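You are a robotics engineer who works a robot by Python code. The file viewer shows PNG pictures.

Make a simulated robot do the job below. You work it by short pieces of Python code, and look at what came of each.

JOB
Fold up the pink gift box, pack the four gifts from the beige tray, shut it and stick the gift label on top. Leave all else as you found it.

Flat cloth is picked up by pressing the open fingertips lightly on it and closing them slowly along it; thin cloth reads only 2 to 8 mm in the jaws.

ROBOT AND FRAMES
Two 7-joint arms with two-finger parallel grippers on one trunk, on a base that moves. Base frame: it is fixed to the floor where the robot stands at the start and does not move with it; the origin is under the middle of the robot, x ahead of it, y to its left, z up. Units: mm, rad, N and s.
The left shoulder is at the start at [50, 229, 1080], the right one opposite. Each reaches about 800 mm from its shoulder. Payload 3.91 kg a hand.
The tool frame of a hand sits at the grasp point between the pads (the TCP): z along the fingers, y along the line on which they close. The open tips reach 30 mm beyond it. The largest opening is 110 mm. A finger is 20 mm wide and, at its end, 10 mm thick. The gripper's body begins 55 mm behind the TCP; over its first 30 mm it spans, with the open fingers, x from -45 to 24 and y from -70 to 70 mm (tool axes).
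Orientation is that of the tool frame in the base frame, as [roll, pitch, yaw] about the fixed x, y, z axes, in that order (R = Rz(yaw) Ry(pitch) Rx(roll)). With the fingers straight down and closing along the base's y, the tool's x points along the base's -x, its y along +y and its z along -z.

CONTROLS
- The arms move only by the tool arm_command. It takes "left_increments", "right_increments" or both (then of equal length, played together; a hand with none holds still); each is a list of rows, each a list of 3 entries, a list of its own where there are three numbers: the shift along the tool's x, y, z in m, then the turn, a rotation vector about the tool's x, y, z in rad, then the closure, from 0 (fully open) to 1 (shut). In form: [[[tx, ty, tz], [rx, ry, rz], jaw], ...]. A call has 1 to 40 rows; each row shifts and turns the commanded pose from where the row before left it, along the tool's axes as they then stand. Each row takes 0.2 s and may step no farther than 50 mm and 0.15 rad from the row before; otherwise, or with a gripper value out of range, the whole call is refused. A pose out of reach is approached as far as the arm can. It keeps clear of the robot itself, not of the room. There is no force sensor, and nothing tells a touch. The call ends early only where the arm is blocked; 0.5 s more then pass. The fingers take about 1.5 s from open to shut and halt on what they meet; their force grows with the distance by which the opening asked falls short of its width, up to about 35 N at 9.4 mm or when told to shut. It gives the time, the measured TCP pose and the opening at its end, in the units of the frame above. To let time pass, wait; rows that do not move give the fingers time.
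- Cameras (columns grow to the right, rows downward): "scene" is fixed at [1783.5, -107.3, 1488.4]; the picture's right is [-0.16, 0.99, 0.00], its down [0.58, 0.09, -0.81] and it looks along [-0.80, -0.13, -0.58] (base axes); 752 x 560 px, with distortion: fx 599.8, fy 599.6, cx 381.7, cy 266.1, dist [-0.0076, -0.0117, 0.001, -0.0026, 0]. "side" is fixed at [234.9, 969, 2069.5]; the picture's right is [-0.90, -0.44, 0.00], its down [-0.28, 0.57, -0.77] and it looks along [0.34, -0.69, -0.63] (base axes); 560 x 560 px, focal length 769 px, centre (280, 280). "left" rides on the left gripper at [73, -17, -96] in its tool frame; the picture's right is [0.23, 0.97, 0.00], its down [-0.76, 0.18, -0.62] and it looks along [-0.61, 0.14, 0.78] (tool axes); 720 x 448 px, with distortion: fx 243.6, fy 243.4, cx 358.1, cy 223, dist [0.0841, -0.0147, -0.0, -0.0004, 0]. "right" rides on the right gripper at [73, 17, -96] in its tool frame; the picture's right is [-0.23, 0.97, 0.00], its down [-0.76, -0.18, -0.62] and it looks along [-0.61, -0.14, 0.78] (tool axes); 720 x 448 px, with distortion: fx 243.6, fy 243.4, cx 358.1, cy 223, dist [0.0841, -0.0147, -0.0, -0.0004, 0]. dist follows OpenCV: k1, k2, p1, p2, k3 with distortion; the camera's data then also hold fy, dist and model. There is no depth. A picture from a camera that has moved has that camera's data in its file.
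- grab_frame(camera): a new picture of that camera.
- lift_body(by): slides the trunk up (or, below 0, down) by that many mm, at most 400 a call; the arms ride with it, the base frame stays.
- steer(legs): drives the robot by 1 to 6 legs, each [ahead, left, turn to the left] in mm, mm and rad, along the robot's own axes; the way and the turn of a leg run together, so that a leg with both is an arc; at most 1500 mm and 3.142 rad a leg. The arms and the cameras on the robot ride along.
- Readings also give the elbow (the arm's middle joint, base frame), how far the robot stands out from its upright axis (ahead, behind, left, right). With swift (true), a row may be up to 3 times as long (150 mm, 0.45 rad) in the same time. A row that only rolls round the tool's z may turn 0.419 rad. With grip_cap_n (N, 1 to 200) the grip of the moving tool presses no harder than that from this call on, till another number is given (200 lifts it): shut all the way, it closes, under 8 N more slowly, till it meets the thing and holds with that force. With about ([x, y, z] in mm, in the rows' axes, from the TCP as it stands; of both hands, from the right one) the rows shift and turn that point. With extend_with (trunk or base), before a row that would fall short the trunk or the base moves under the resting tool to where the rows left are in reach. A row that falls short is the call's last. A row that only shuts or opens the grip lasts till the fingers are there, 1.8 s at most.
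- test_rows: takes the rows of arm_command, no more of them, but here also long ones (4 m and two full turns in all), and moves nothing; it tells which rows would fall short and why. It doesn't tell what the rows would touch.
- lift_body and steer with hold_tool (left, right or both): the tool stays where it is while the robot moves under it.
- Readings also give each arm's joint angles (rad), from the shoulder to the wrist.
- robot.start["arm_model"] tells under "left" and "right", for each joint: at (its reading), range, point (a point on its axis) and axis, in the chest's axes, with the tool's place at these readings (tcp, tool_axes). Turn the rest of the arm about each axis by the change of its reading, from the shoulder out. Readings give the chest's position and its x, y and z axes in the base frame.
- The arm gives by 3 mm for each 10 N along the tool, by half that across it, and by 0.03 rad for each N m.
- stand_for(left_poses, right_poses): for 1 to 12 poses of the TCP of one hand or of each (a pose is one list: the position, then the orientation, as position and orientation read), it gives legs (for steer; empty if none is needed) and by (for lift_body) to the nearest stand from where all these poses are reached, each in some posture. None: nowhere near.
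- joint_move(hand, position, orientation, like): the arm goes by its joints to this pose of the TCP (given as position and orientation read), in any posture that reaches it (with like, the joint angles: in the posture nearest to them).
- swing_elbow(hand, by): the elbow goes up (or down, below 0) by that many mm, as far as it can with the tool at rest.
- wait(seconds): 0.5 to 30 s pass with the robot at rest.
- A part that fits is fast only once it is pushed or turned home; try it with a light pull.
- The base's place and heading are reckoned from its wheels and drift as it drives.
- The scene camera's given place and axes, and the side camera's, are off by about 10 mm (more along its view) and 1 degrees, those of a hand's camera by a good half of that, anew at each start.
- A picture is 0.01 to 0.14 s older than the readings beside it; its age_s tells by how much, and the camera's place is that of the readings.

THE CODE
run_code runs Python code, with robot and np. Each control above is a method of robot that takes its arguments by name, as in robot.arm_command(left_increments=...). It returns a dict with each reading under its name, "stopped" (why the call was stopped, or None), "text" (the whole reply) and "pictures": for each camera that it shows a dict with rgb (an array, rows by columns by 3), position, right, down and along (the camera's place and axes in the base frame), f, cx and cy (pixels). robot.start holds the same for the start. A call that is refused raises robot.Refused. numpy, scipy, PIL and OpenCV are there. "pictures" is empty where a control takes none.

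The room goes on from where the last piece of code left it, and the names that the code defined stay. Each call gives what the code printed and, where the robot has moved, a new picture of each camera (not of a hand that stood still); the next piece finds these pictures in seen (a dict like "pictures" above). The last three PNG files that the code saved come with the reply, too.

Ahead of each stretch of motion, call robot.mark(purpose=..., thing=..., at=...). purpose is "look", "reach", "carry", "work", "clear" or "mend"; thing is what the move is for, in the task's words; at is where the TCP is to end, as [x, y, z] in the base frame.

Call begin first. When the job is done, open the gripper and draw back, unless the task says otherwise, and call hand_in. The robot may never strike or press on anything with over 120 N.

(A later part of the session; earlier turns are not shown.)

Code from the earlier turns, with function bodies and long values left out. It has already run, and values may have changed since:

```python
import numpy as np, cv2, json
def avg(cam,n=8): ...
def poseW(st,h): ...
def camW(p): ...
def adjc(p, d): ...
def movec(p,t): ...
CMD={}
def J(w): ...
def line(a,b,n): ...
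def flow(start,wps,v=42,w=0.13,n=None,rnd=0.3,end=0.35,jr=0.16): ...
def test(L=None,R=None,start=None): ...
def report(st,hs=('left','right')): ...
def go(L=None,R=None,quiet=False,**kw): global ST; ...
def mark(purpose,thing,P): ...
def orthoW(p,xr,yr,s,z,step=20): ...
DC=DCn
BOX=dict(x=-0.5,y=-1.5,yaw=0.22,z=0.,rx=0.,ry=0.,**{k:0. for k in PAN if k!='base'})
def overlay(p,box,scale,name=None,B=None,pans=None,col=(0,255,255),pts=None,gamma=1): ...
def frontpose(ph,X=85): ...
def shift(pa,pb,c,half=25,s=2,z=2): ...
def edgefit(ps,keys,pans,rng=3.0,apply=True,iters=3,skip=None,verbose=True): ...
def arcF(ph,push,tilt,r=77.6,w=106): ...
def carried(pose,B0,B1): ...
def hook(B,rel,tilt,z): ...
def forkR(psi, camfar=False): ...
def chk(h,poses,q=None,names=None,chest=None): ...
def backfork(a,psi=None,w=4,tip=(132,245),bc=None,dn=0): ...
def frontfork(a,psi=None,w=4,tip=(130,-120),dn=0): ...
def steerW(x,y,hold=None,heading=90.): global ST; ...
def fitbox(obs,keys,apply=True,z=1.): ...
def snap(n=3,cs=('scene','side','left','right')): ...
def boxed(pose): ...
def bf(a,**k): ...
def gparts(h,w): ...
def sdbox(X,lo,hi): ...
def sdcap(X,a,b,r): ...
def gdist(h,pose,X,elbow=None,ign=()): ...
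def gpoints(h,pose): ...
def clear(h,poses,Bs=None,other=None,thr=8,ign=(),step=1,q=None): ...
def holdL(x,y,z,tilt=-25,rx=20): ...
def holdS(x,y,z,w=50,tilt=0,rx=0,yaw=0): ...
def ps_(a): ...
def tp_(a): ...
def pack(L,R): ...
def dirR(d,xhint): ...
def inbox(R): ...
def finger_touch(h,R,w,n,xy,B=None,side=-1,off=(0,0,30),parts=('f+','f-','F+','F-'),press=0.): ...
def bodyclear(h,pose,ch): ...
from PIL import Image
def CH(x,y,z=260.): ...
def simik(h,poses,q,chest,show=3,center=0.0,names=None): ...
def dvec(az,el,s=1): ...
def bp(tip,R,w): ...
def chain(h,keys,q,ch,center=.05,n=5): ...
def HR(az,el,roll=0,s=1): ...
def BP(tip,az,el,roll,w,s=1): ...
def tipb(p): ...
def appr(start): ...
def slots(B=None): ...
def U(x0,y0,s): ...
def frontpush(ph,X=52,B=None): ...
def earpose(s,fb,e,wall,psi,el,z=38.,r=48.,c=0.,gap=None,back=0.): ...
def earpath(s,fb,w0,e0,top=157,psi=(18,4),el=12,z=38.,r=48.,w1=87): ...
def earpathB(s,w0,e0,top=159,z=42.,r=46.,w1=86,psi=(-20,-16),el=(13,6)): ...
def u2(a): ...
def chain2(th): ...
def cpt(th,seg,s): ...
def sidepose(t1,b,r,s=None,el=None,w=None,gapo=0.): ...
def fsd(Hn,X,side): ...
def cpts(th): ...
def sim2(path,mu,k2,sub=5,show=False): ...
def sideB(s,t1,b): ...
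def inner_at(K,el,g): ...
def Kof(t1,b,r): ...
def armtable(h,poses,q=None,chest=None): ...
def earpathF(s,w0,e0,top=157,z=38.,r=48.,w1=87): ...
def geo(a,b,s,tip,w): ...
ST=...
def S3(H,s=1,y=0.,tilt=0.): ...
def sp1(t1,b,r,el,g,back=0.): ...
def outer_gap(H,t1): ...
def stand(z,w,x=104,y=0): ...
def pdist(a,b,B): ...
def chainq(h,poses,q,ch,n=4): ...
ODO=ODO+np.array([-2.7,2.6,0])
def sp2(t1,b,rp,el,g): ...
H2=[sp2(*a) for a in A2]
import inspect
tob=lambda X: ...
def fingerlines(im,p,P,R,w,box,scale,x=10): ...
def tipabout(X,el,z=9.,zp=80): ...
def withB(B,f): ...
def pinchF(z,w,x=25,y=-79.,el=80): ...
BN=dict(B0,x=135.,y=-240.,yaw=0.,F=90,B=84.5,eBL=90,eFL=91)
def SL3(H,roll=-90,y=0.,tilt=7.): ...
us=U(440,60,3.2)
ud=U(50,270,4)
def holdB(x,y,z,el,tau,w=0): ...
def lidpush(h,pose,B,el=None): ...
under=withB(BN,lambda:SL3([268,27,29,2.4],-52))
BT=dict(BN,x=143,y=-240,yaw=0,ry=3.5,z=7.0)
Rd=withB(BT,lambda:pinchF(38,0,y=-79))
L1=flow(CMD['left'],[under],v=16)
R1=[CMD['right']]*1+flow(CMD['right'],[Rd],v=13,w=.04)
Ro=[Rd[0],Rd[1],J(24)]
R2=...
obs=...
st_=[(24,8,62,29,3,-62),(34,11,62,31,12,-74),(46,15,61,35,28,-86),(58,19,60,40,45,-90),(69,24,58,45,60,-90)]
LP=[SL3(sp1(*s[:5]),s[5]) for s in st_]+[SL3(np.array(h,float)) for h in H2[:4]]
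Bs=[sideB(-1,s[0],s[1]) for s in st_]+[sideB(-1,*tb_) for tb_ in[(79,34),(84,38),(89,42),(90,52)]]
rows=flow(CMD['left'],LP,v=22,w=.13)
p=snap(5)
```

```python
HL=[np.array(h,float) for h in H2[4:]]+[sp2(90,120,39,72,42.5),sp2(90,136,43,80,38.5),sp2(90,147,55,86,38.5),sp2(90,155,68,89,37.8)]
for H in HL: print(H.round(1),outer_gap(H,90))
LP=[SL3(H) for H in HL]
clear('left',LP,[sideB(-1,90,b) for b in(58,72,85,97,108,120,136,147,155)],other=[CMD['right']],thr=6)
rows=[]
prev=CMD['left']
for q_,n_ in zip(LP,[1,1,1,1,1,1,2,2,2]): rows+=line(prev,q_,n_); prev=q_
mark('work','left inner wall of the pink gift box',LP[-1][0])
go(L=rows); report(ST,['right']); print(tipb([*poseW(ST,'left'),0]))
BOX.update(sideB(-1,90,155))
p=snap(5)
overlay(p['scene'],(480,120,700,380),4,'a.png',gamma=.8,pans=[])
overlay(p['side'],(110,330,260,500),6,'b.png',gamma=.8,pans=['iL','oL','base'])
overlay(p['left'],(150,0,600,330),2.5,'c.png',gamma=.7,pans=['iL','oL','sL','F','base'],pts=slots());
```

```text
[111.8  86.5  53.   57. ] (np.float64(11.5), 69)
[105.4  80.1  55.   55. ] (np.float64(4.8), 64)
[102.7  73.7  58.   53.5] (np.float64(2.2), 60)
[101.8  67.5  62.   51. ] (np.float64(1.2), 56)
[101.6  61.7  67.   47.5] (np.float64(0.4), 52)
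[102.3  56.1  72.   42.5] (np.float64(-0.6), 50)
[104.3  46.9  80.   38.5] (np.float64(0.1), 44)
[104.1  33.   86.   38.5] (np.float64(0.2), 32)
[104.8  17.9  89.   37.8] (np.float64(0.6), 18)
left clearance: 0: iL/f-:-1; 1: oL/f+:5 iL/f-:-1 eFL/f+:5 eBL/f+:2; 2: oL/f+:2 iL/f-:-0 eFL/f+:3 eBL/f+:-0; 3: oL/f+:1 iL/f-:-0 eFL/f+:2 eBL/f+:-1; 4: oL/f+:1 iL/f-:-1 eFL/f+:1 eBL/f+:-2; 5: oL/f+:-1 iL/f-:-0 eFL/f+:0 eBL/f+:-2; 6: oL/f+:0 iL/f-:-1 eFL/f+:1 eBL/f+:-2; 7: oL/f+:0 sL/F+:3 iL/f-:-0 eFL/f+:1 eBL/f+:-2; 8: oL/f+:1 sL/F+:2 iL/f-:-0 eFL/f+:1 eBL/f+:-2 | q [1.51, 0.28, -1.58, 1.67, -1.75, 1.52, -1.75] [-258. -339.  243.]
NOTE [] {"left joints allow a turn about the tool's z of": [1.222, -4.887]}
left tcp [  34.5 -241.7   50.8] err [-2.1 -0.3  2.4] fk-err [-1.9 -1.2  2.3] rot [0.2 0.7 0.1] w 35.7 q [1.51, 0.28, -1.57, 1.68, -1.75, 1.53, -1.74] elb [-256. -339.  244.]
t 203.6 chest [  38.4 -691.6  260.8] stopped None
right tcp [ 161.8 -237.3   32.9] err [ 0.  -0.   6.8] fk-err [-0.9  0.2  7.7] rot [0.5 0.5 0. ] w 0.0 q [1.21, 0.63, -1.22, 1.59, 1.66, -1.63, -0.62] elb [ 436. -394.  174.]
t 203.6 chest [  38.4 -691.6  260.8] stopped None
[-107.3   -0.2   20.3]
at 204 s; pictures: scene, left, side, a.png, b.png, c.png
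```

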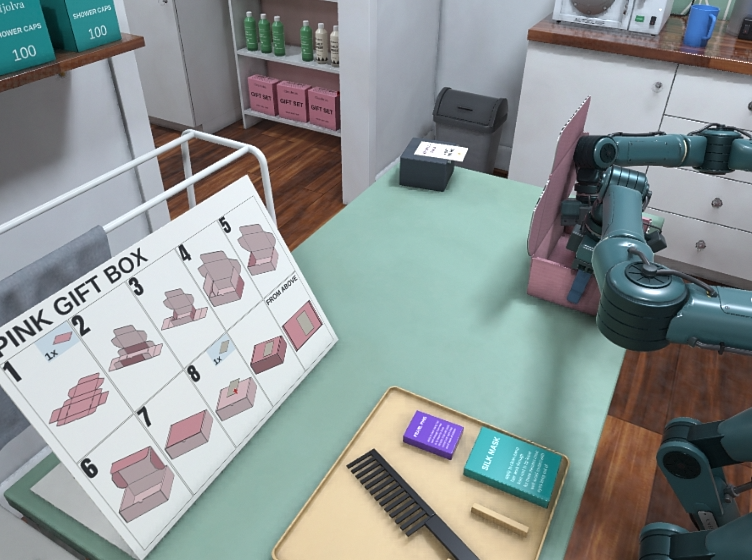

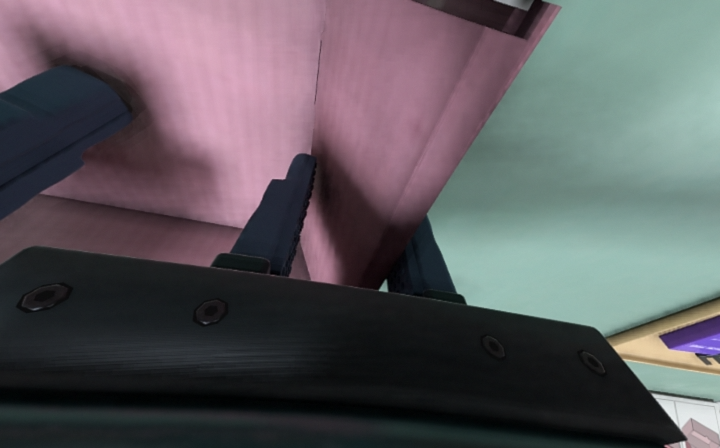

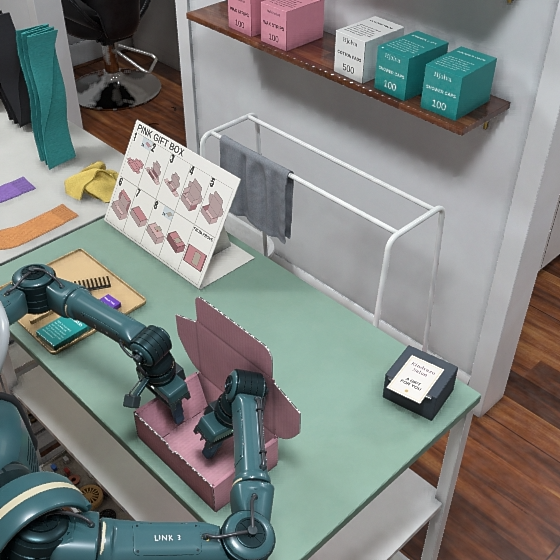

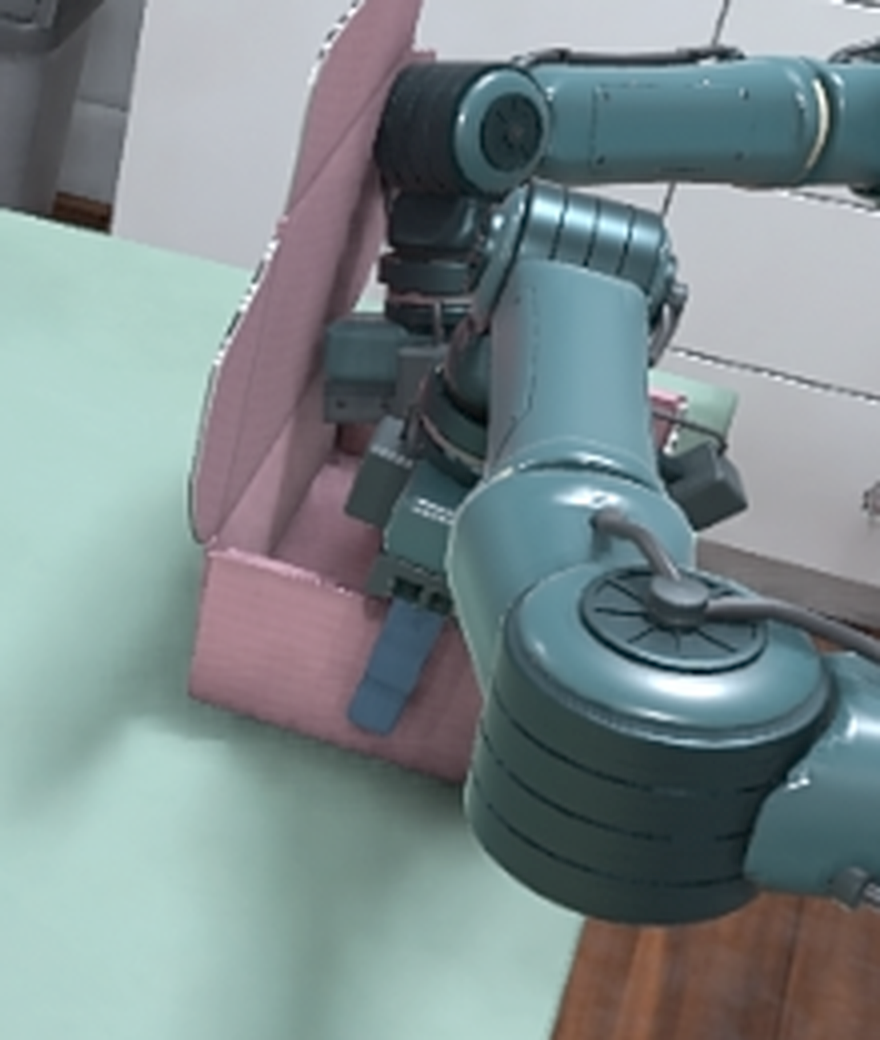

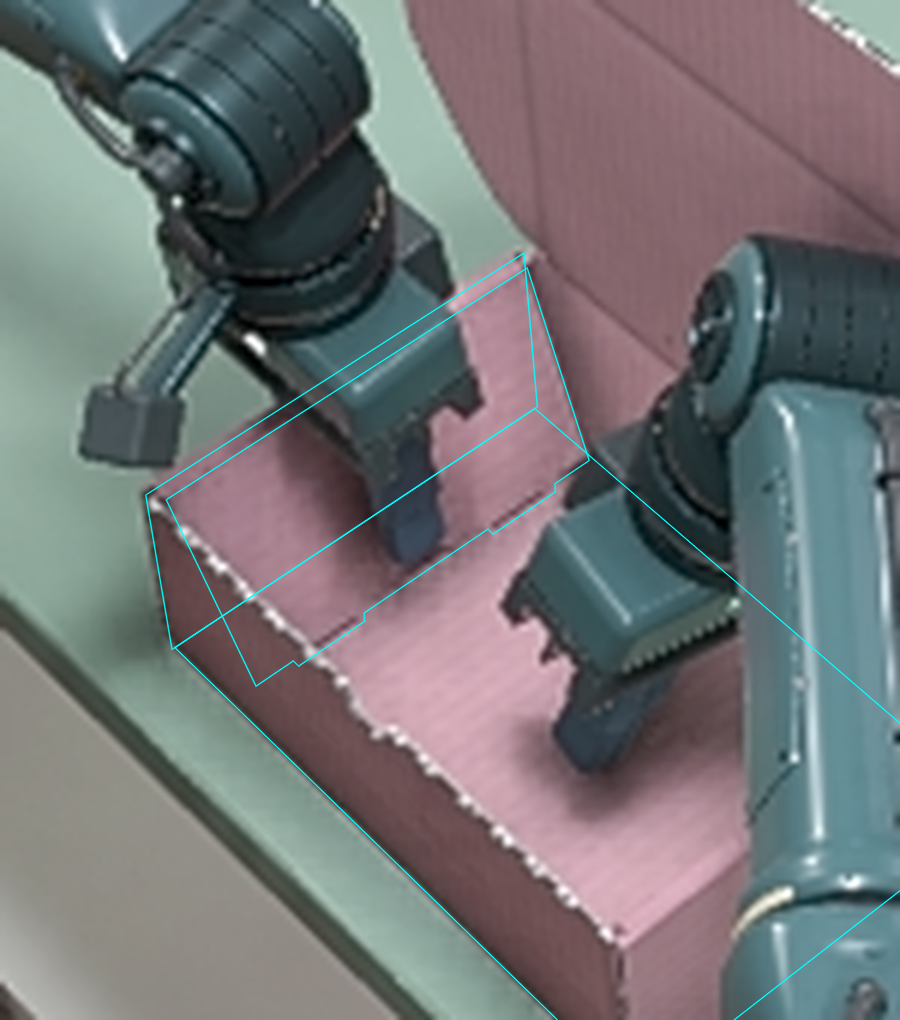

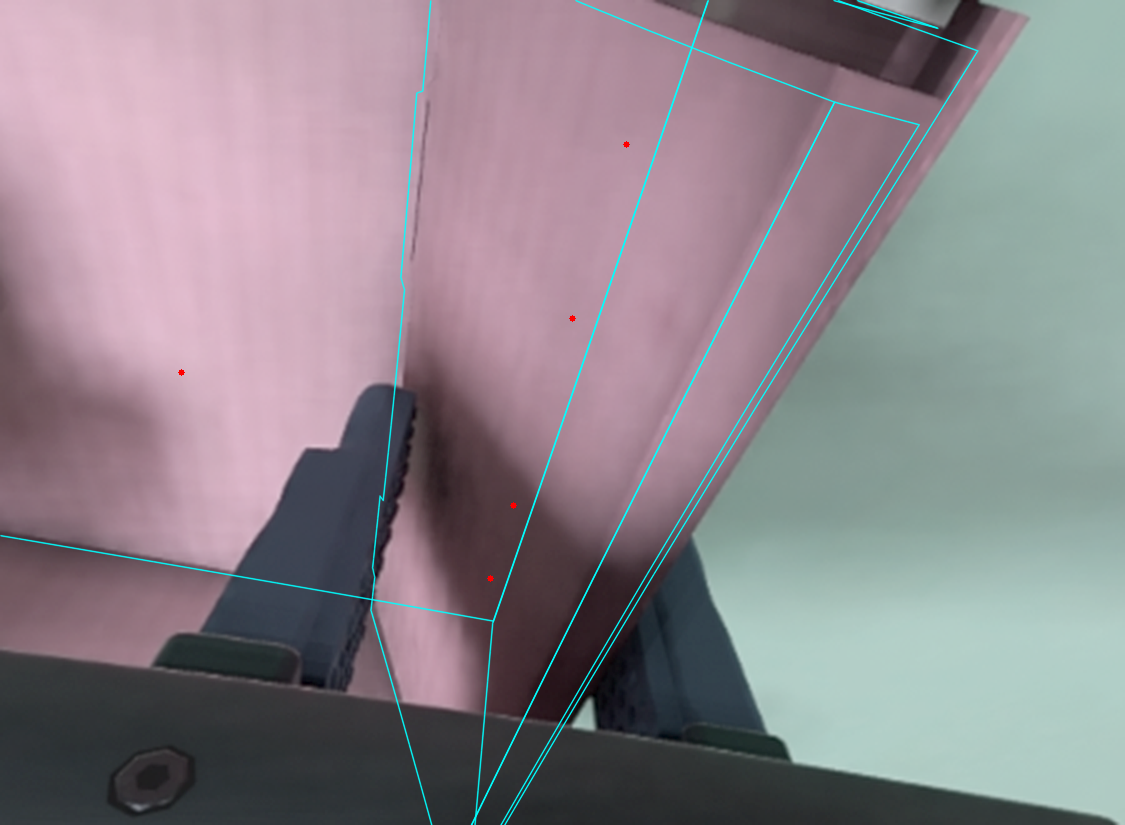

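```python
HL=[[108.5,16.5,90,33],[112.5,15.5,90,24],[116.5,15,90.5,14],[120,15,91.5,2.4],[122.5,14.5,93.5,2.4]]
rows=[SL3(np.array(H,float),tilt=t) for H,t in zip(HL,(7,6,5,5,5))]
mark('work','tabs of the left inner wall',rows[-1][0])
go(L=rows+[rows[-1]]); report(ST,['right']); print(tipb([*poseW(ST,'left'),0]))
BOX.update(sideB(-1,90,180))
p=snap(8)
overlay(p['side'],(110,330,260,500),6,'a.png',gamma=.8,pans=[],pts=slots())
overlay(p['left'],(250,0,600,310),3.2,'b.png',gamma=.7,pans=[],pts=slots())
overlay(p['right'],(330,200,520,320),6,'c.png',gamma=.7,pans=[],pts=slots());
```

```text
NOTE [] {"left joints allow a turn about the tool's z of": [1.222, -4.887]}
left tcp [  22.4 -240.3   50.2] err [1.1 0.1 5.2] fk-err [ 0.3 -1.1  5.2] rot [ 0.5 -2.3 -0.3] w 8.9 q [1.52, 0.3, -1.58, 1.66, -1.72, 1.56, -1.78] elb [-265. -339.  246.]
t 205.3 chest [  38.4 -691.7  260.8] stopped None
right tcp [ 162.1 -237.3   32.9] err [ 0.3 -0.   6.8] fk-err [-0.9  0.3  7.7] rot [0.5 0.5 0. ] w 0.0 q [1.21, 0.63, -1.22, 1.59, 1.66, -1.63, -0.62] elb [ 436. -394.  174.]
t 205.3 chest [  38.4 -691.7  260.8] stopped None
[-120.2    0.4   19.6]
at 205 s; pictures: scene, left, side, a.png, b.png, c.png
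```

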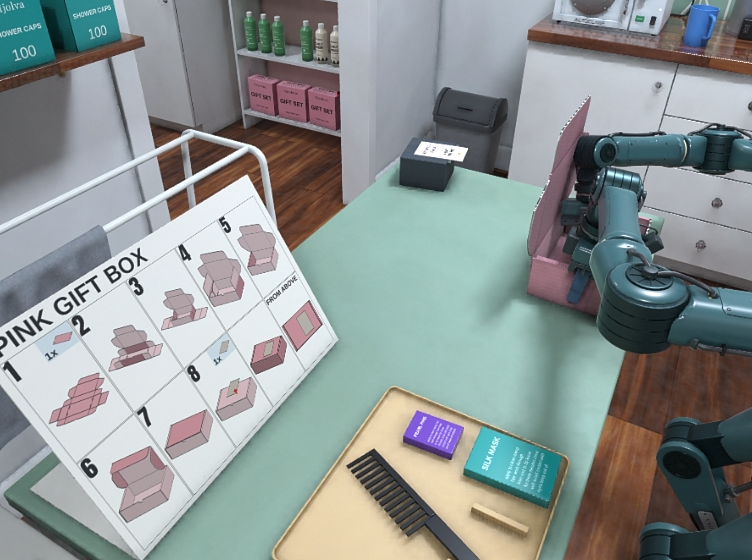

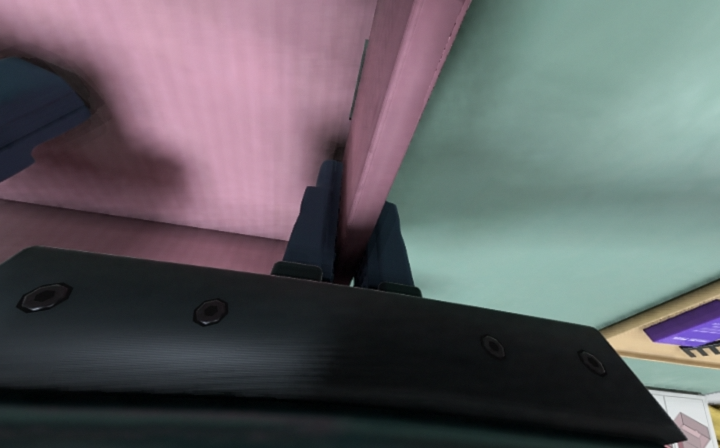

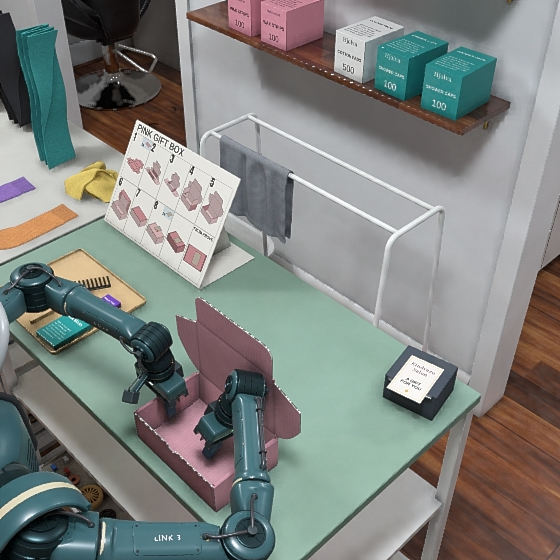

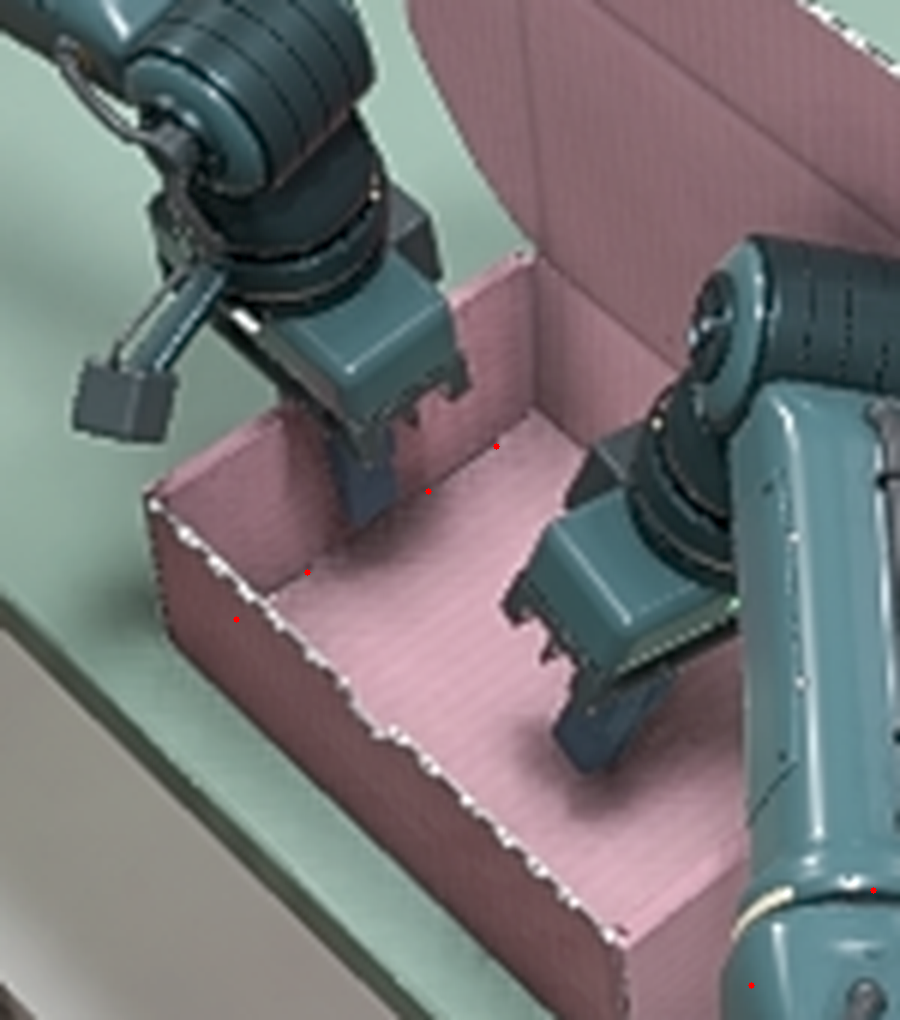

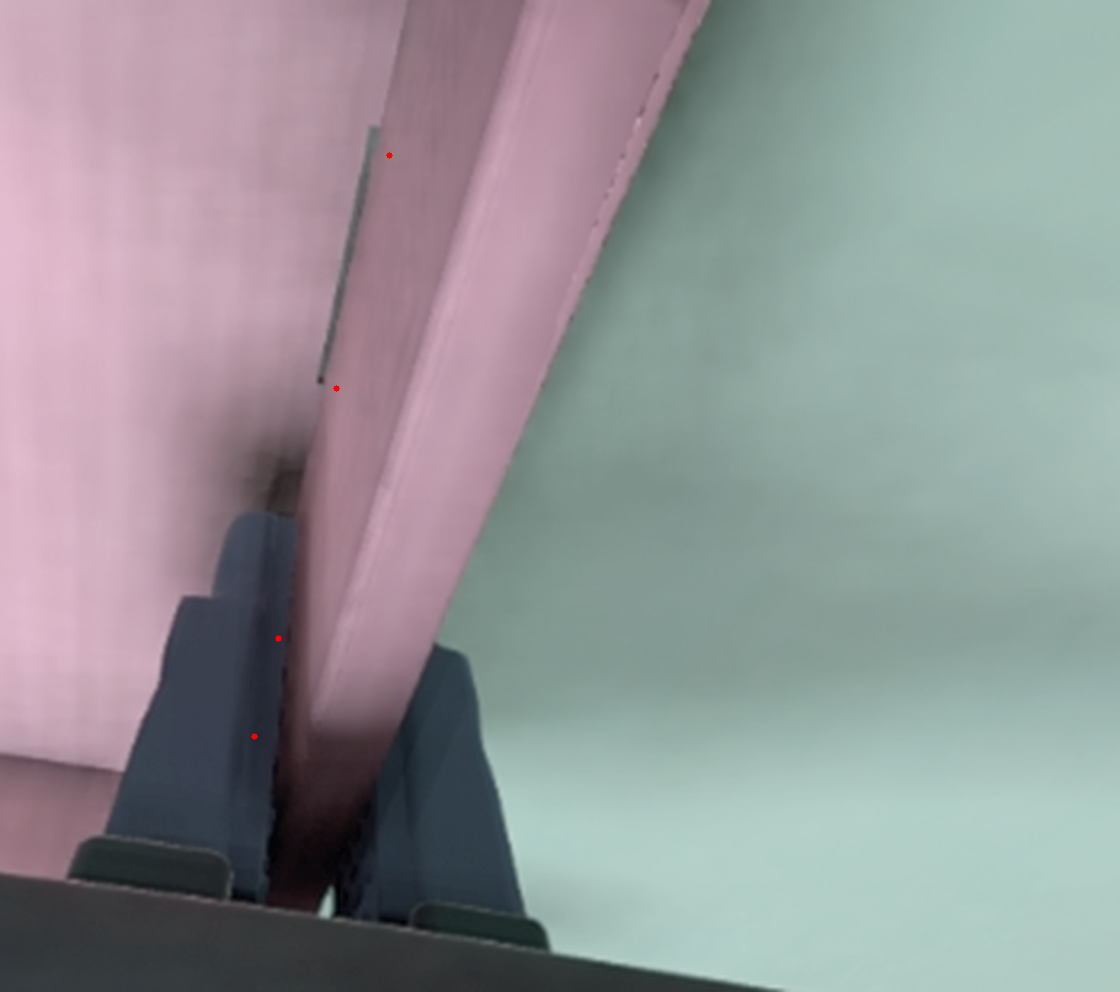

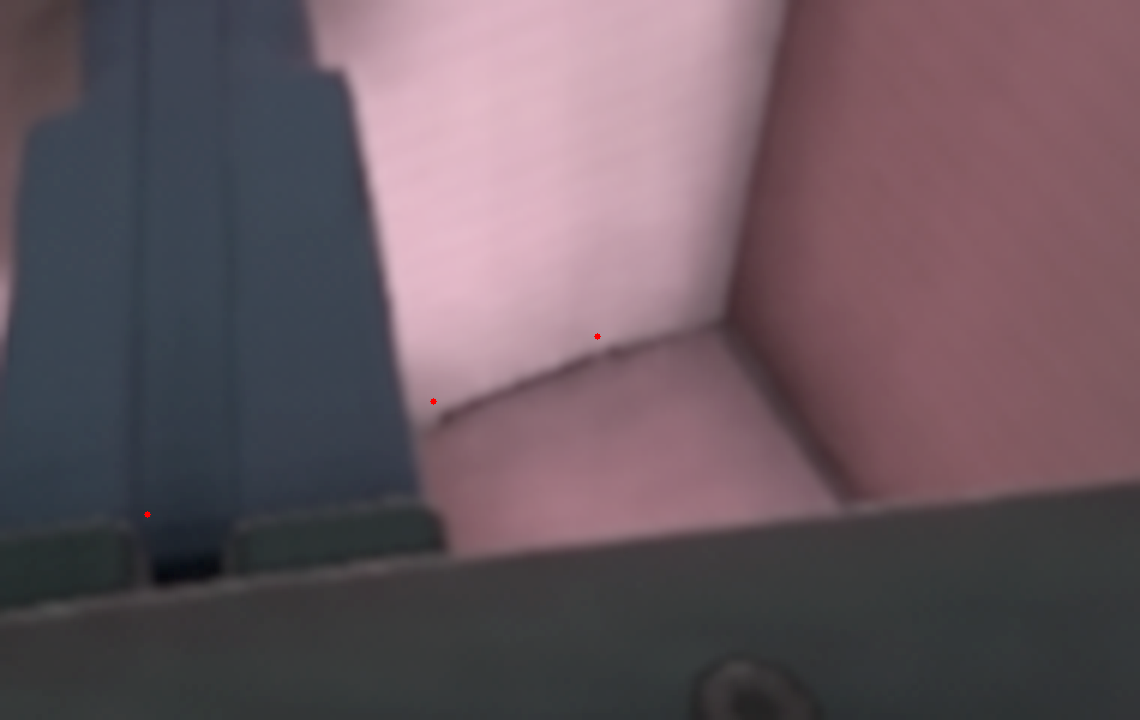

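```python
HL=[[125.5,14,93,15],[126.3,12,93,17],[126.3,9.5,93,17],[126.3,9,93,17]]
rows=[SL3(np.array(H,float),tilt=5) for H in HL]
go(L=rows); print(tipb([*poseW(ST,'left'),0]))
HL=[[120.7,14,91,19],[119.8,40,90,20],[119.8,72,90,20],[119.5,90,90,19],[118.5,91,90,4],[118,86,90,2.4]]
rows=[SL3(np.array(H,float),tilt=5) for H in HL]
mark('work','top of the left wall',SL3(np.array([118,71,90,2.4]),tilt=5)[0])
go(L=rows); print(tipb([*poseW(ST,'left'),0]))
p=snap(8); p0=p
overlay(p['side'],(110,330,260,500),6,'a.png',gamma=.8,pans=[])
overlay(p['left'],(250,0,600,310),3.2,'b.png',gamma=.7,pans=[])
overlay(p['right'],(330,200,520,320),6,'c.png',gamma=.7,pans=[]);
```

```text
NOTE [] {"left joints allow a turn about the tool's z of": [1.222, -4.887]}
left tcp [  20.5 -240.7   42.3] err [ 3.2 -0.3  2.8] fk-err [ 2.9 -2.   1.9] rot [ 0.2 -0.3 -0.3] w 15.8 q [1.51, 0.29, -1.59, 1.66, -1.73, 1.56, -1.78] elb [-261. -340.  241.]
t 206.4 chest [  39.1 -692.   259.9] stopped None
[-122.9   -0.2   11.8]
NOTE [] {"left joints allow a turn about the tool's z of": [1.222, -4.887]}
left tcp [  26.1 -238.1  115.5] err [ 2.1  2.3 -1.1] fk-err [ 0.3 -0.7 -1.2] rot [ 0.2 -0.   0.1] w 0.0 q [1.61, 0.3, -1.48, 1.66, -1.61, 1.65, -1.78] elb [-262. -336.  278.]
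t 208.7 chest [  38.7 -691.8  259.9] stopped None
[-115.9    2.4   84.9]
at 209 s; pictures: scene, left, side, a.png, b.png, c.png
```

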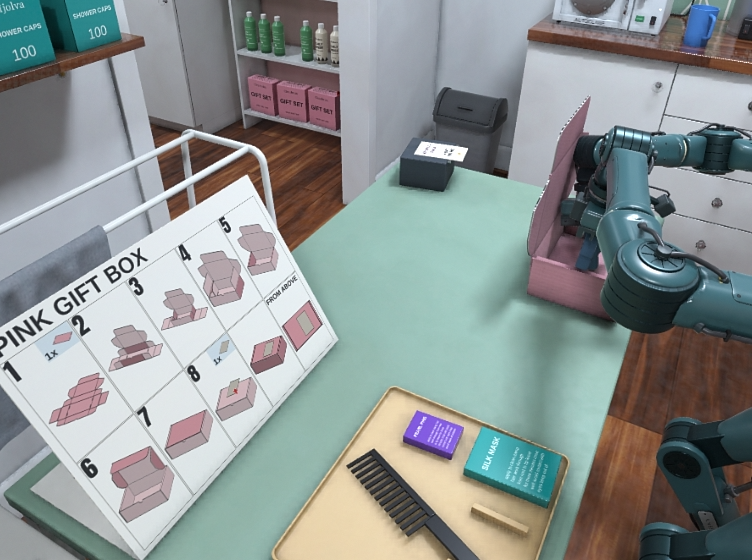

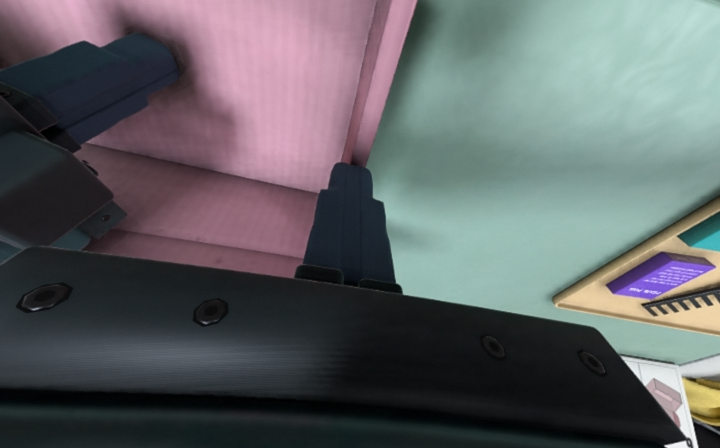

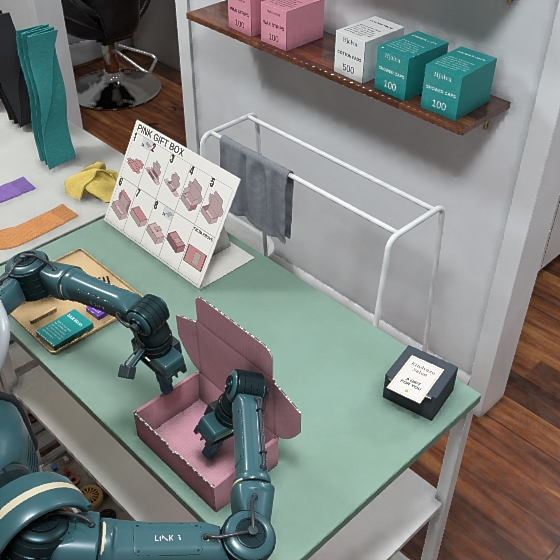

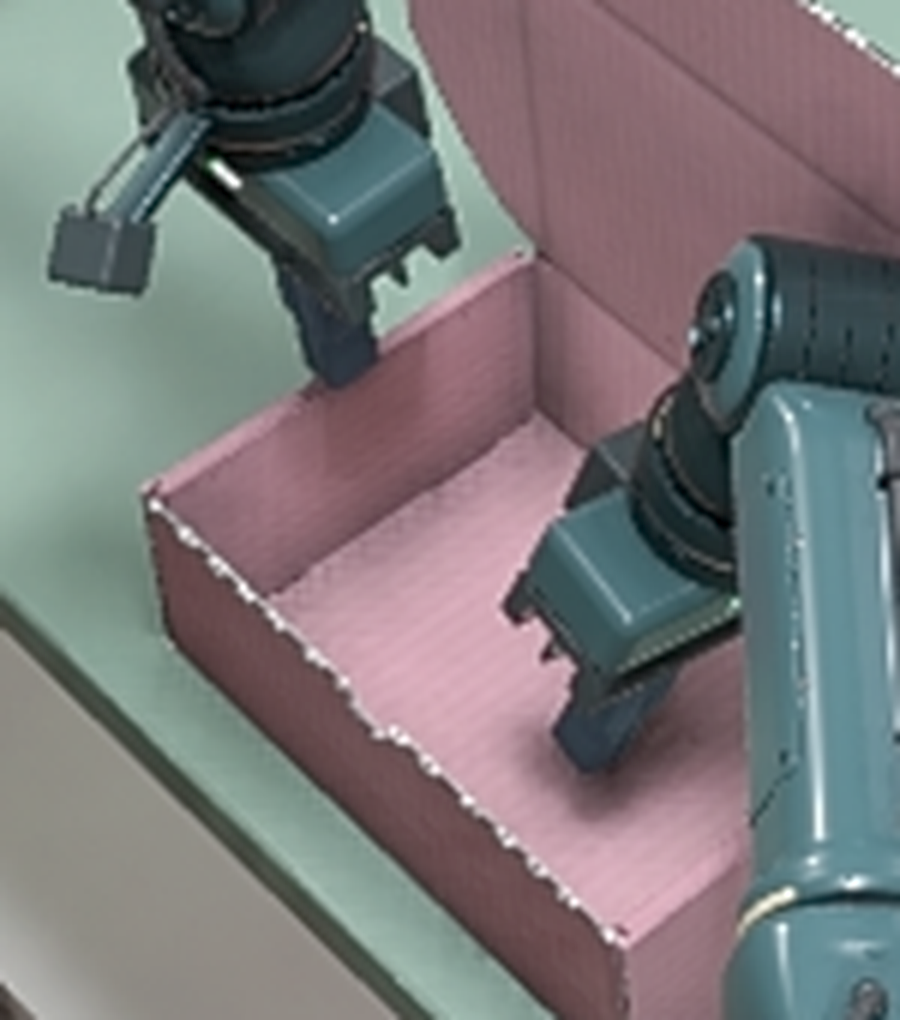

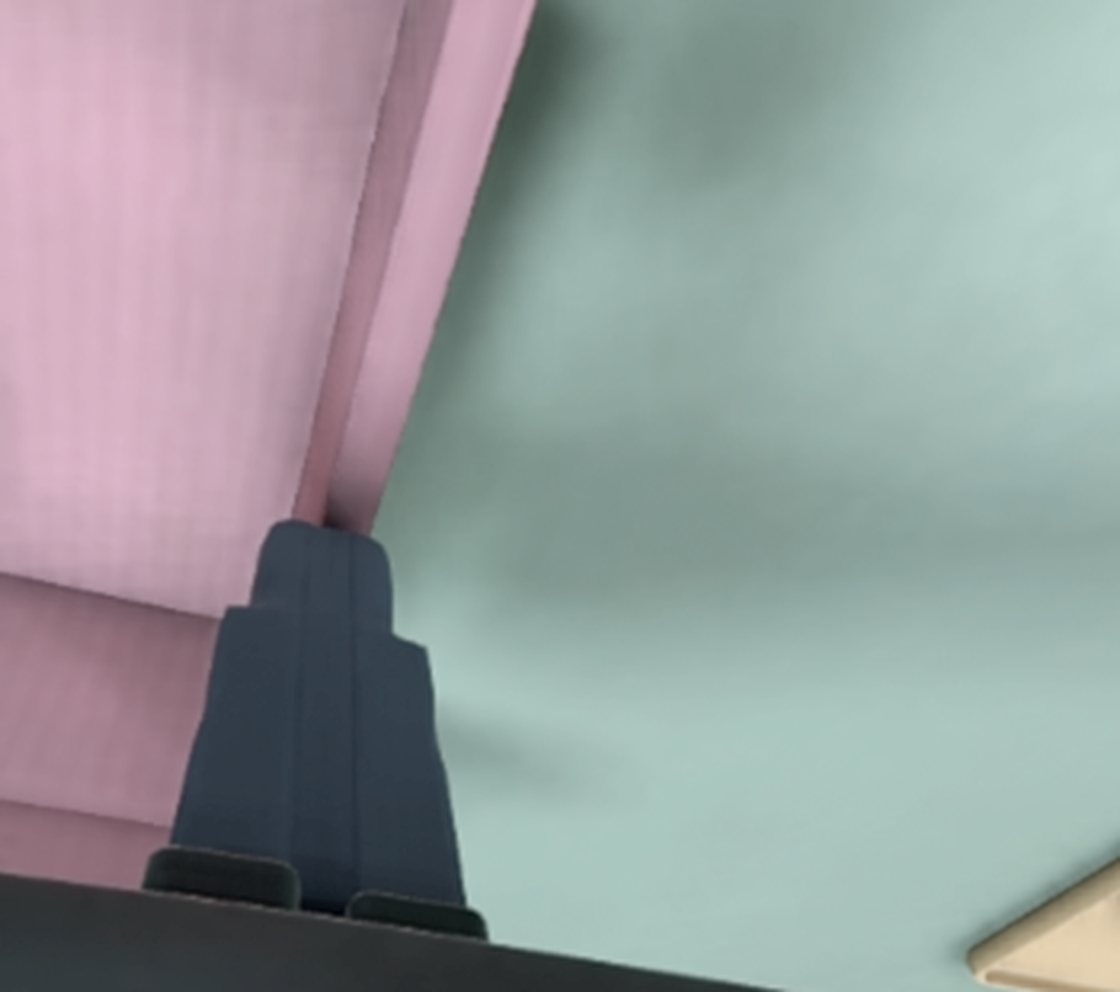

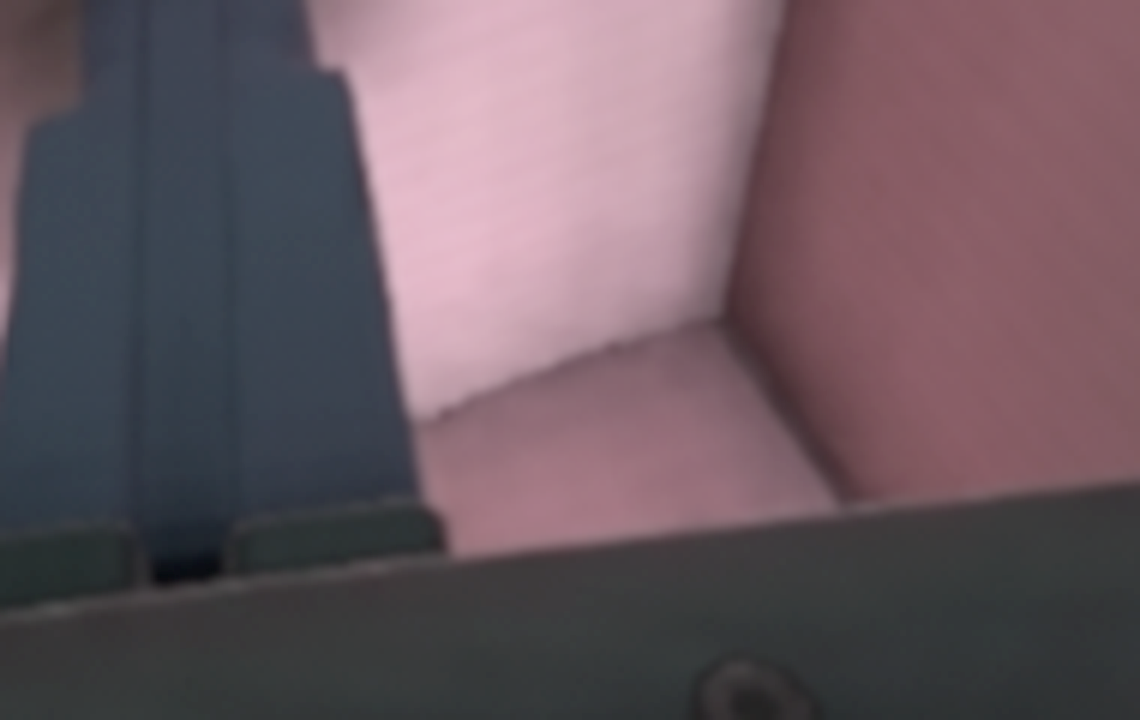

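```python
rows=[SL3(np.array([118.5,z,90,2.4]),tilt=5) for z in (80,75,71,71)]
st=go(L=rows); report(ST,['right']); print(tipb([*poseW(ST,'left'),0]))
p=snap(10)
overlay(p['side'],(110,330,260,500),6,'a.png',gamma=.8,pans=[])
overlay(p['right'],(330,200,520,320),6,'b.png',gamma=.7,pans=[])
Image.fromarray(np.vstack([orthoW(p['side'],(-640,-270),(-350,-20),2.6,20)])).save('c.png') if not hasattr(orthoW(p['side'],(-640,-270),(-350,-20),2.6,20),'save') else orthoW(p['side'],(-640,-270),(-350,-20),2.6,20).save('c.png')
```

```text
NOTE [] {"left joints allow a turn about the tool's z of": [1.222, -4.887]}
left tcp [  25.3 -240.9  109.4] err [ 1.8 -0.5  7.8] fk-err [ 0.2 -0.6  8.3] rot [ 0.4 -0.4  0.2] w 0.0 q [1.6, 0.3, -1.49, 1.66, -1.62, 1.63, -1.78] elb [-262. -336.  273.]
t 209.6 chest [  38.1 -692.   260.4] stopped None
right tcp [ 162.1 -237.4   32.9] err [ 0.4 -0.1  6.8] fk-err [-1.   0.6  6.5] rot [0.6 0.6 0. ] w 0.0 q [1.21, 0.63, -1.22, 1.58, 1.65, -1.63, -0.62] elb [ 437. -390.  175.]
t 209.6 chest [  38.1 -692.   260.4] stopped None
[-116.5   -0.3   78.8]
at 210 s; pictures: scene, left, side, a.png, b.png, c.png
```

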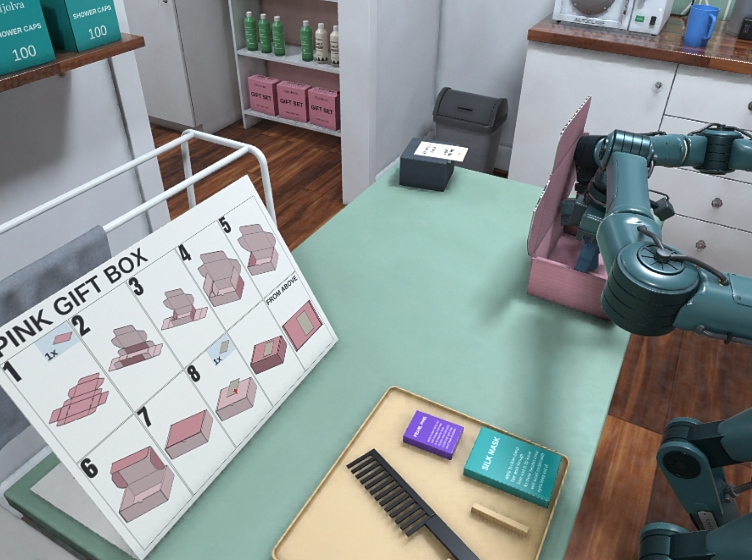

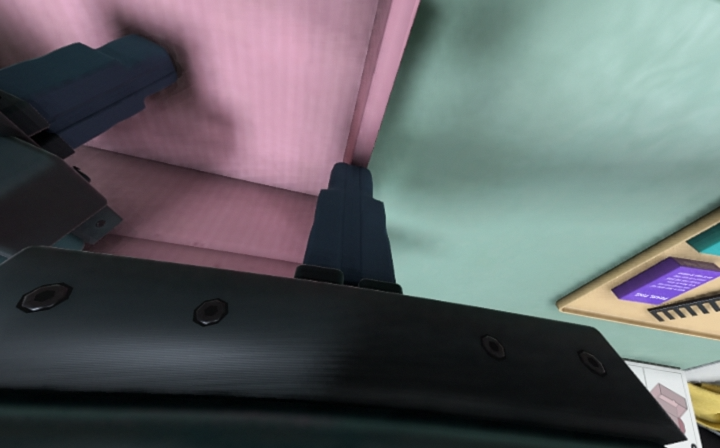

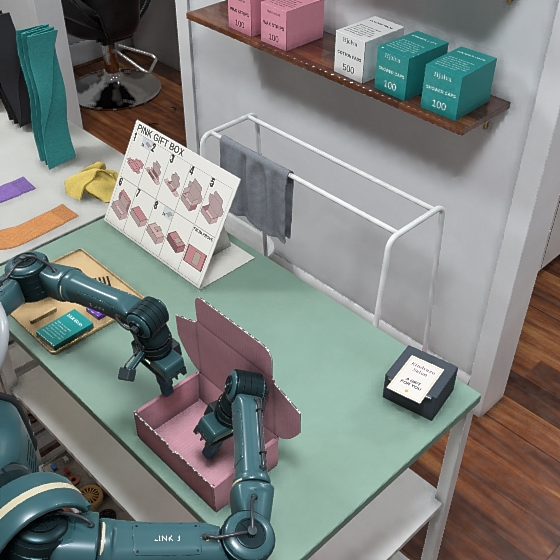

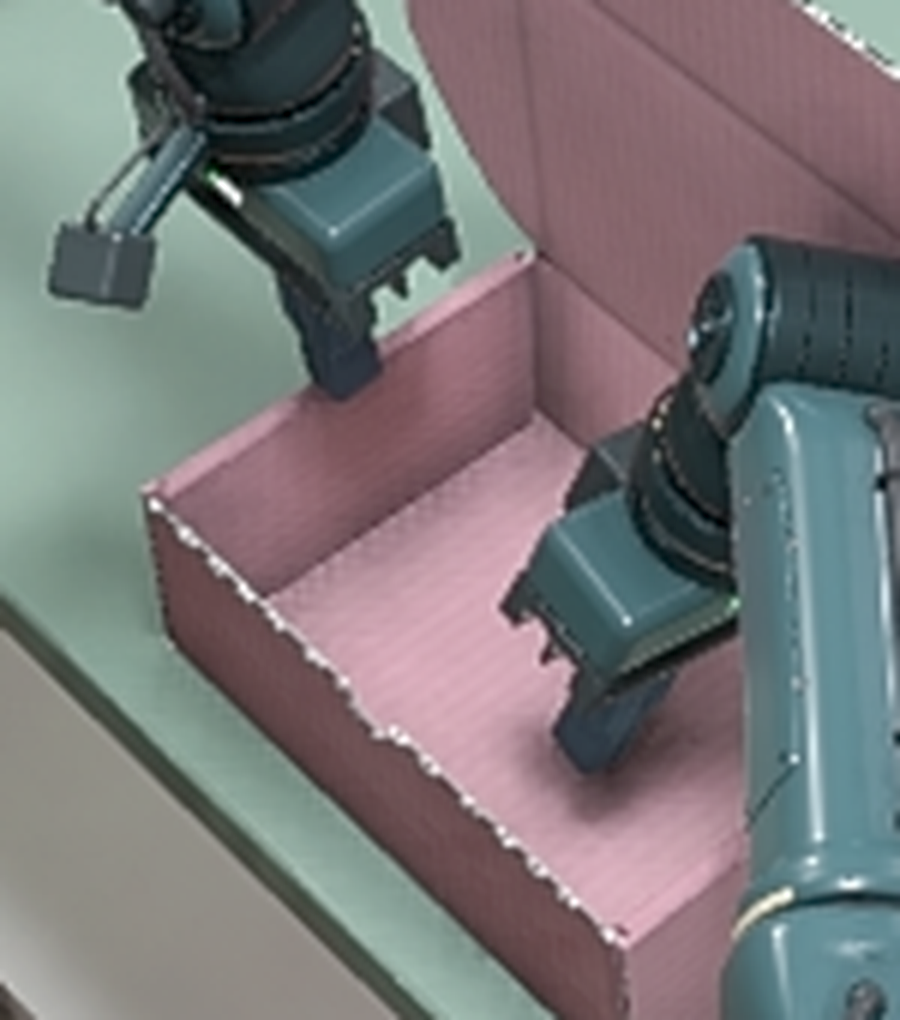

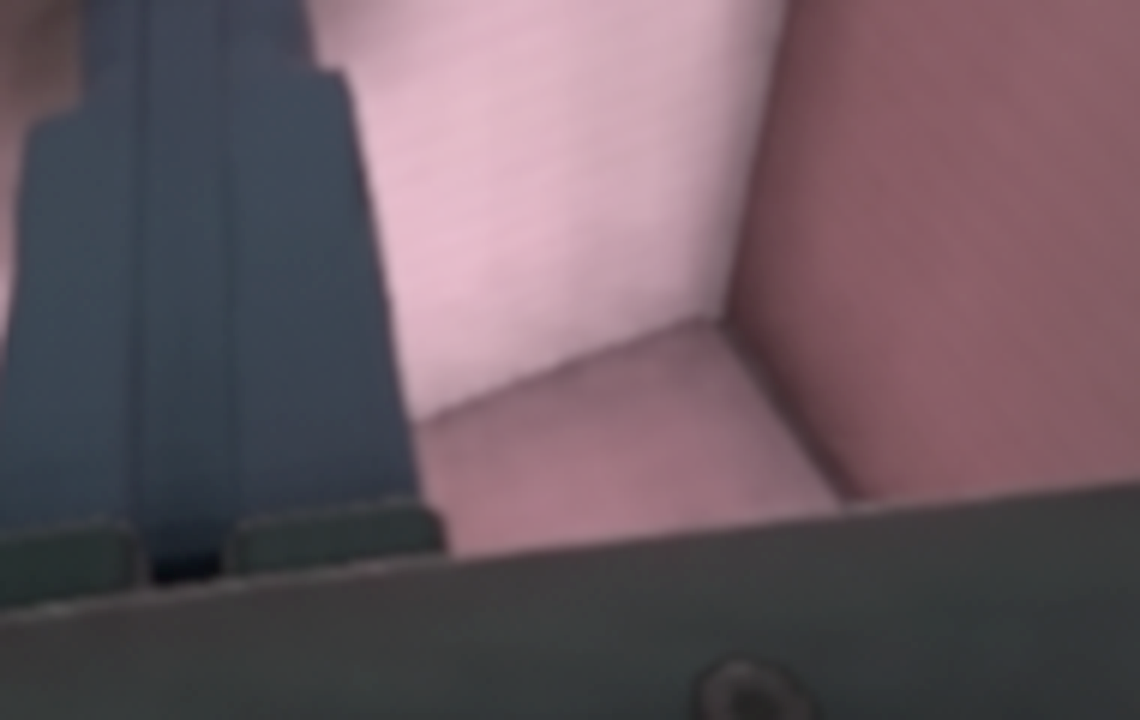

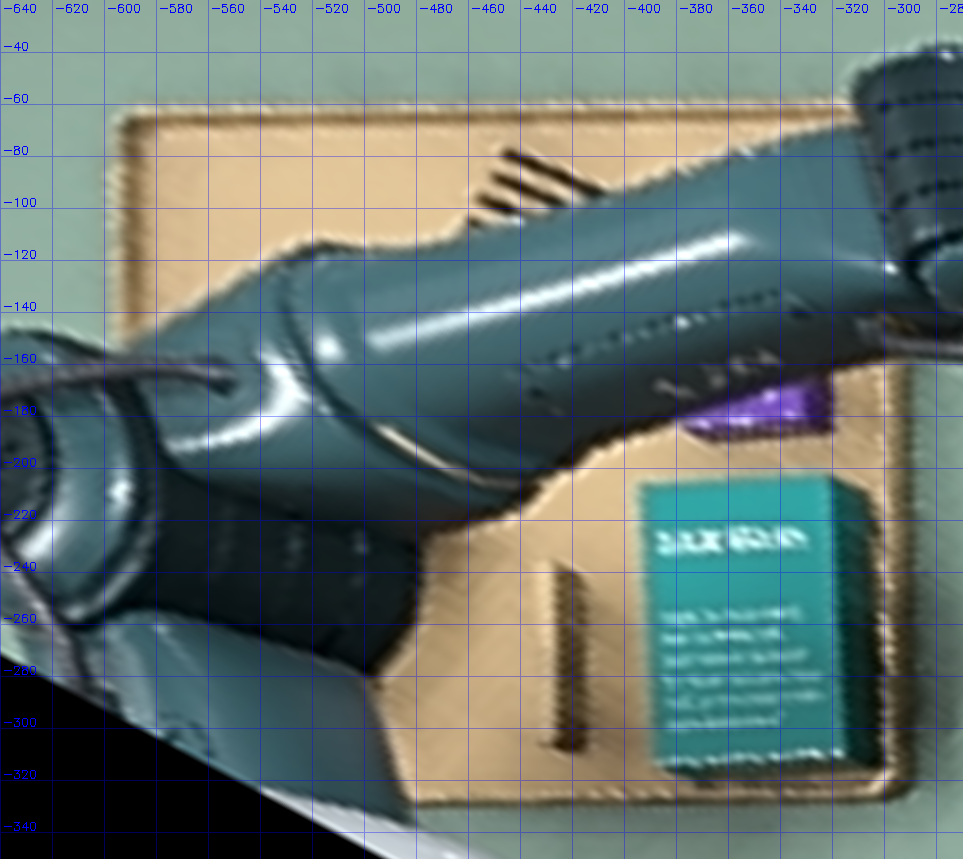

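```python
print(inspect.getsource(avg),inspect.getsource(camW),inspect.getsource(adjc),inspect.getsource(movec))
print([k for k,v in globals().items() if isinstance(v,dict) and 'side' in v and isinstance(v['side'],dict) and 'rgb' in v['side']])
S0p={c:movec(adjc(camW(robot.start['pictures'][c]),DC[c]),ODO) for c in('scene','side')}
overlay(S0p['side'],(0,235,160,365),7,'a.png',pans=[],gamma=.9)
overlay(p['scene'],(330,390,590,560),4.5,'b.png',pans=[],gamma=.9)
overlay(p['left'],(540,190,720,400),5,'c.png',pans=[],gamma=.9);
```

```text
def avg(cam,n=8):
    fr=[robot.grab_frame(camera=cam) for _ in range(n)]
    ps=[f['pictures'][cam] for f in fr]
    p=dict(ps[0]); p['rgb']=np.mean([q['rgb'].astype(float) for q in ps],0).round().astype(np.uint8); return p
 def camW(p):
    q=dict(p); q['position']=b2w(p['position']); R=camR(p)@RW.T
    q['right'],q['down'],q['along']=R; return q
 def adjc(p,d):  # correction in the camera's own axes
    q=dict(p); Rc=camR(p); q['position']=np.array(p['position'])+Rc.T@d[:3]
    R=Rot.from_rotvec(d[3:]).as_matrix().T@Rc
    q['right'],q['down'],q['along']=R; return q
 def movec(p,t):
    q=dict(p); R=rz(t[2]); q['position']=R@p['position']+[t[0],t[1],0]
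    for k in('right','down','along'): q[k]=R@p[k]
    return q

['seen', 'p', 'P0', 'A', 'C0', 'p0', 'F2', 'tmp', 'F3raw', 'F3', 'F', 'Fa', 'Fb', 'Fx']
at 210 s; pictures: a.png, b.png, c.png
```

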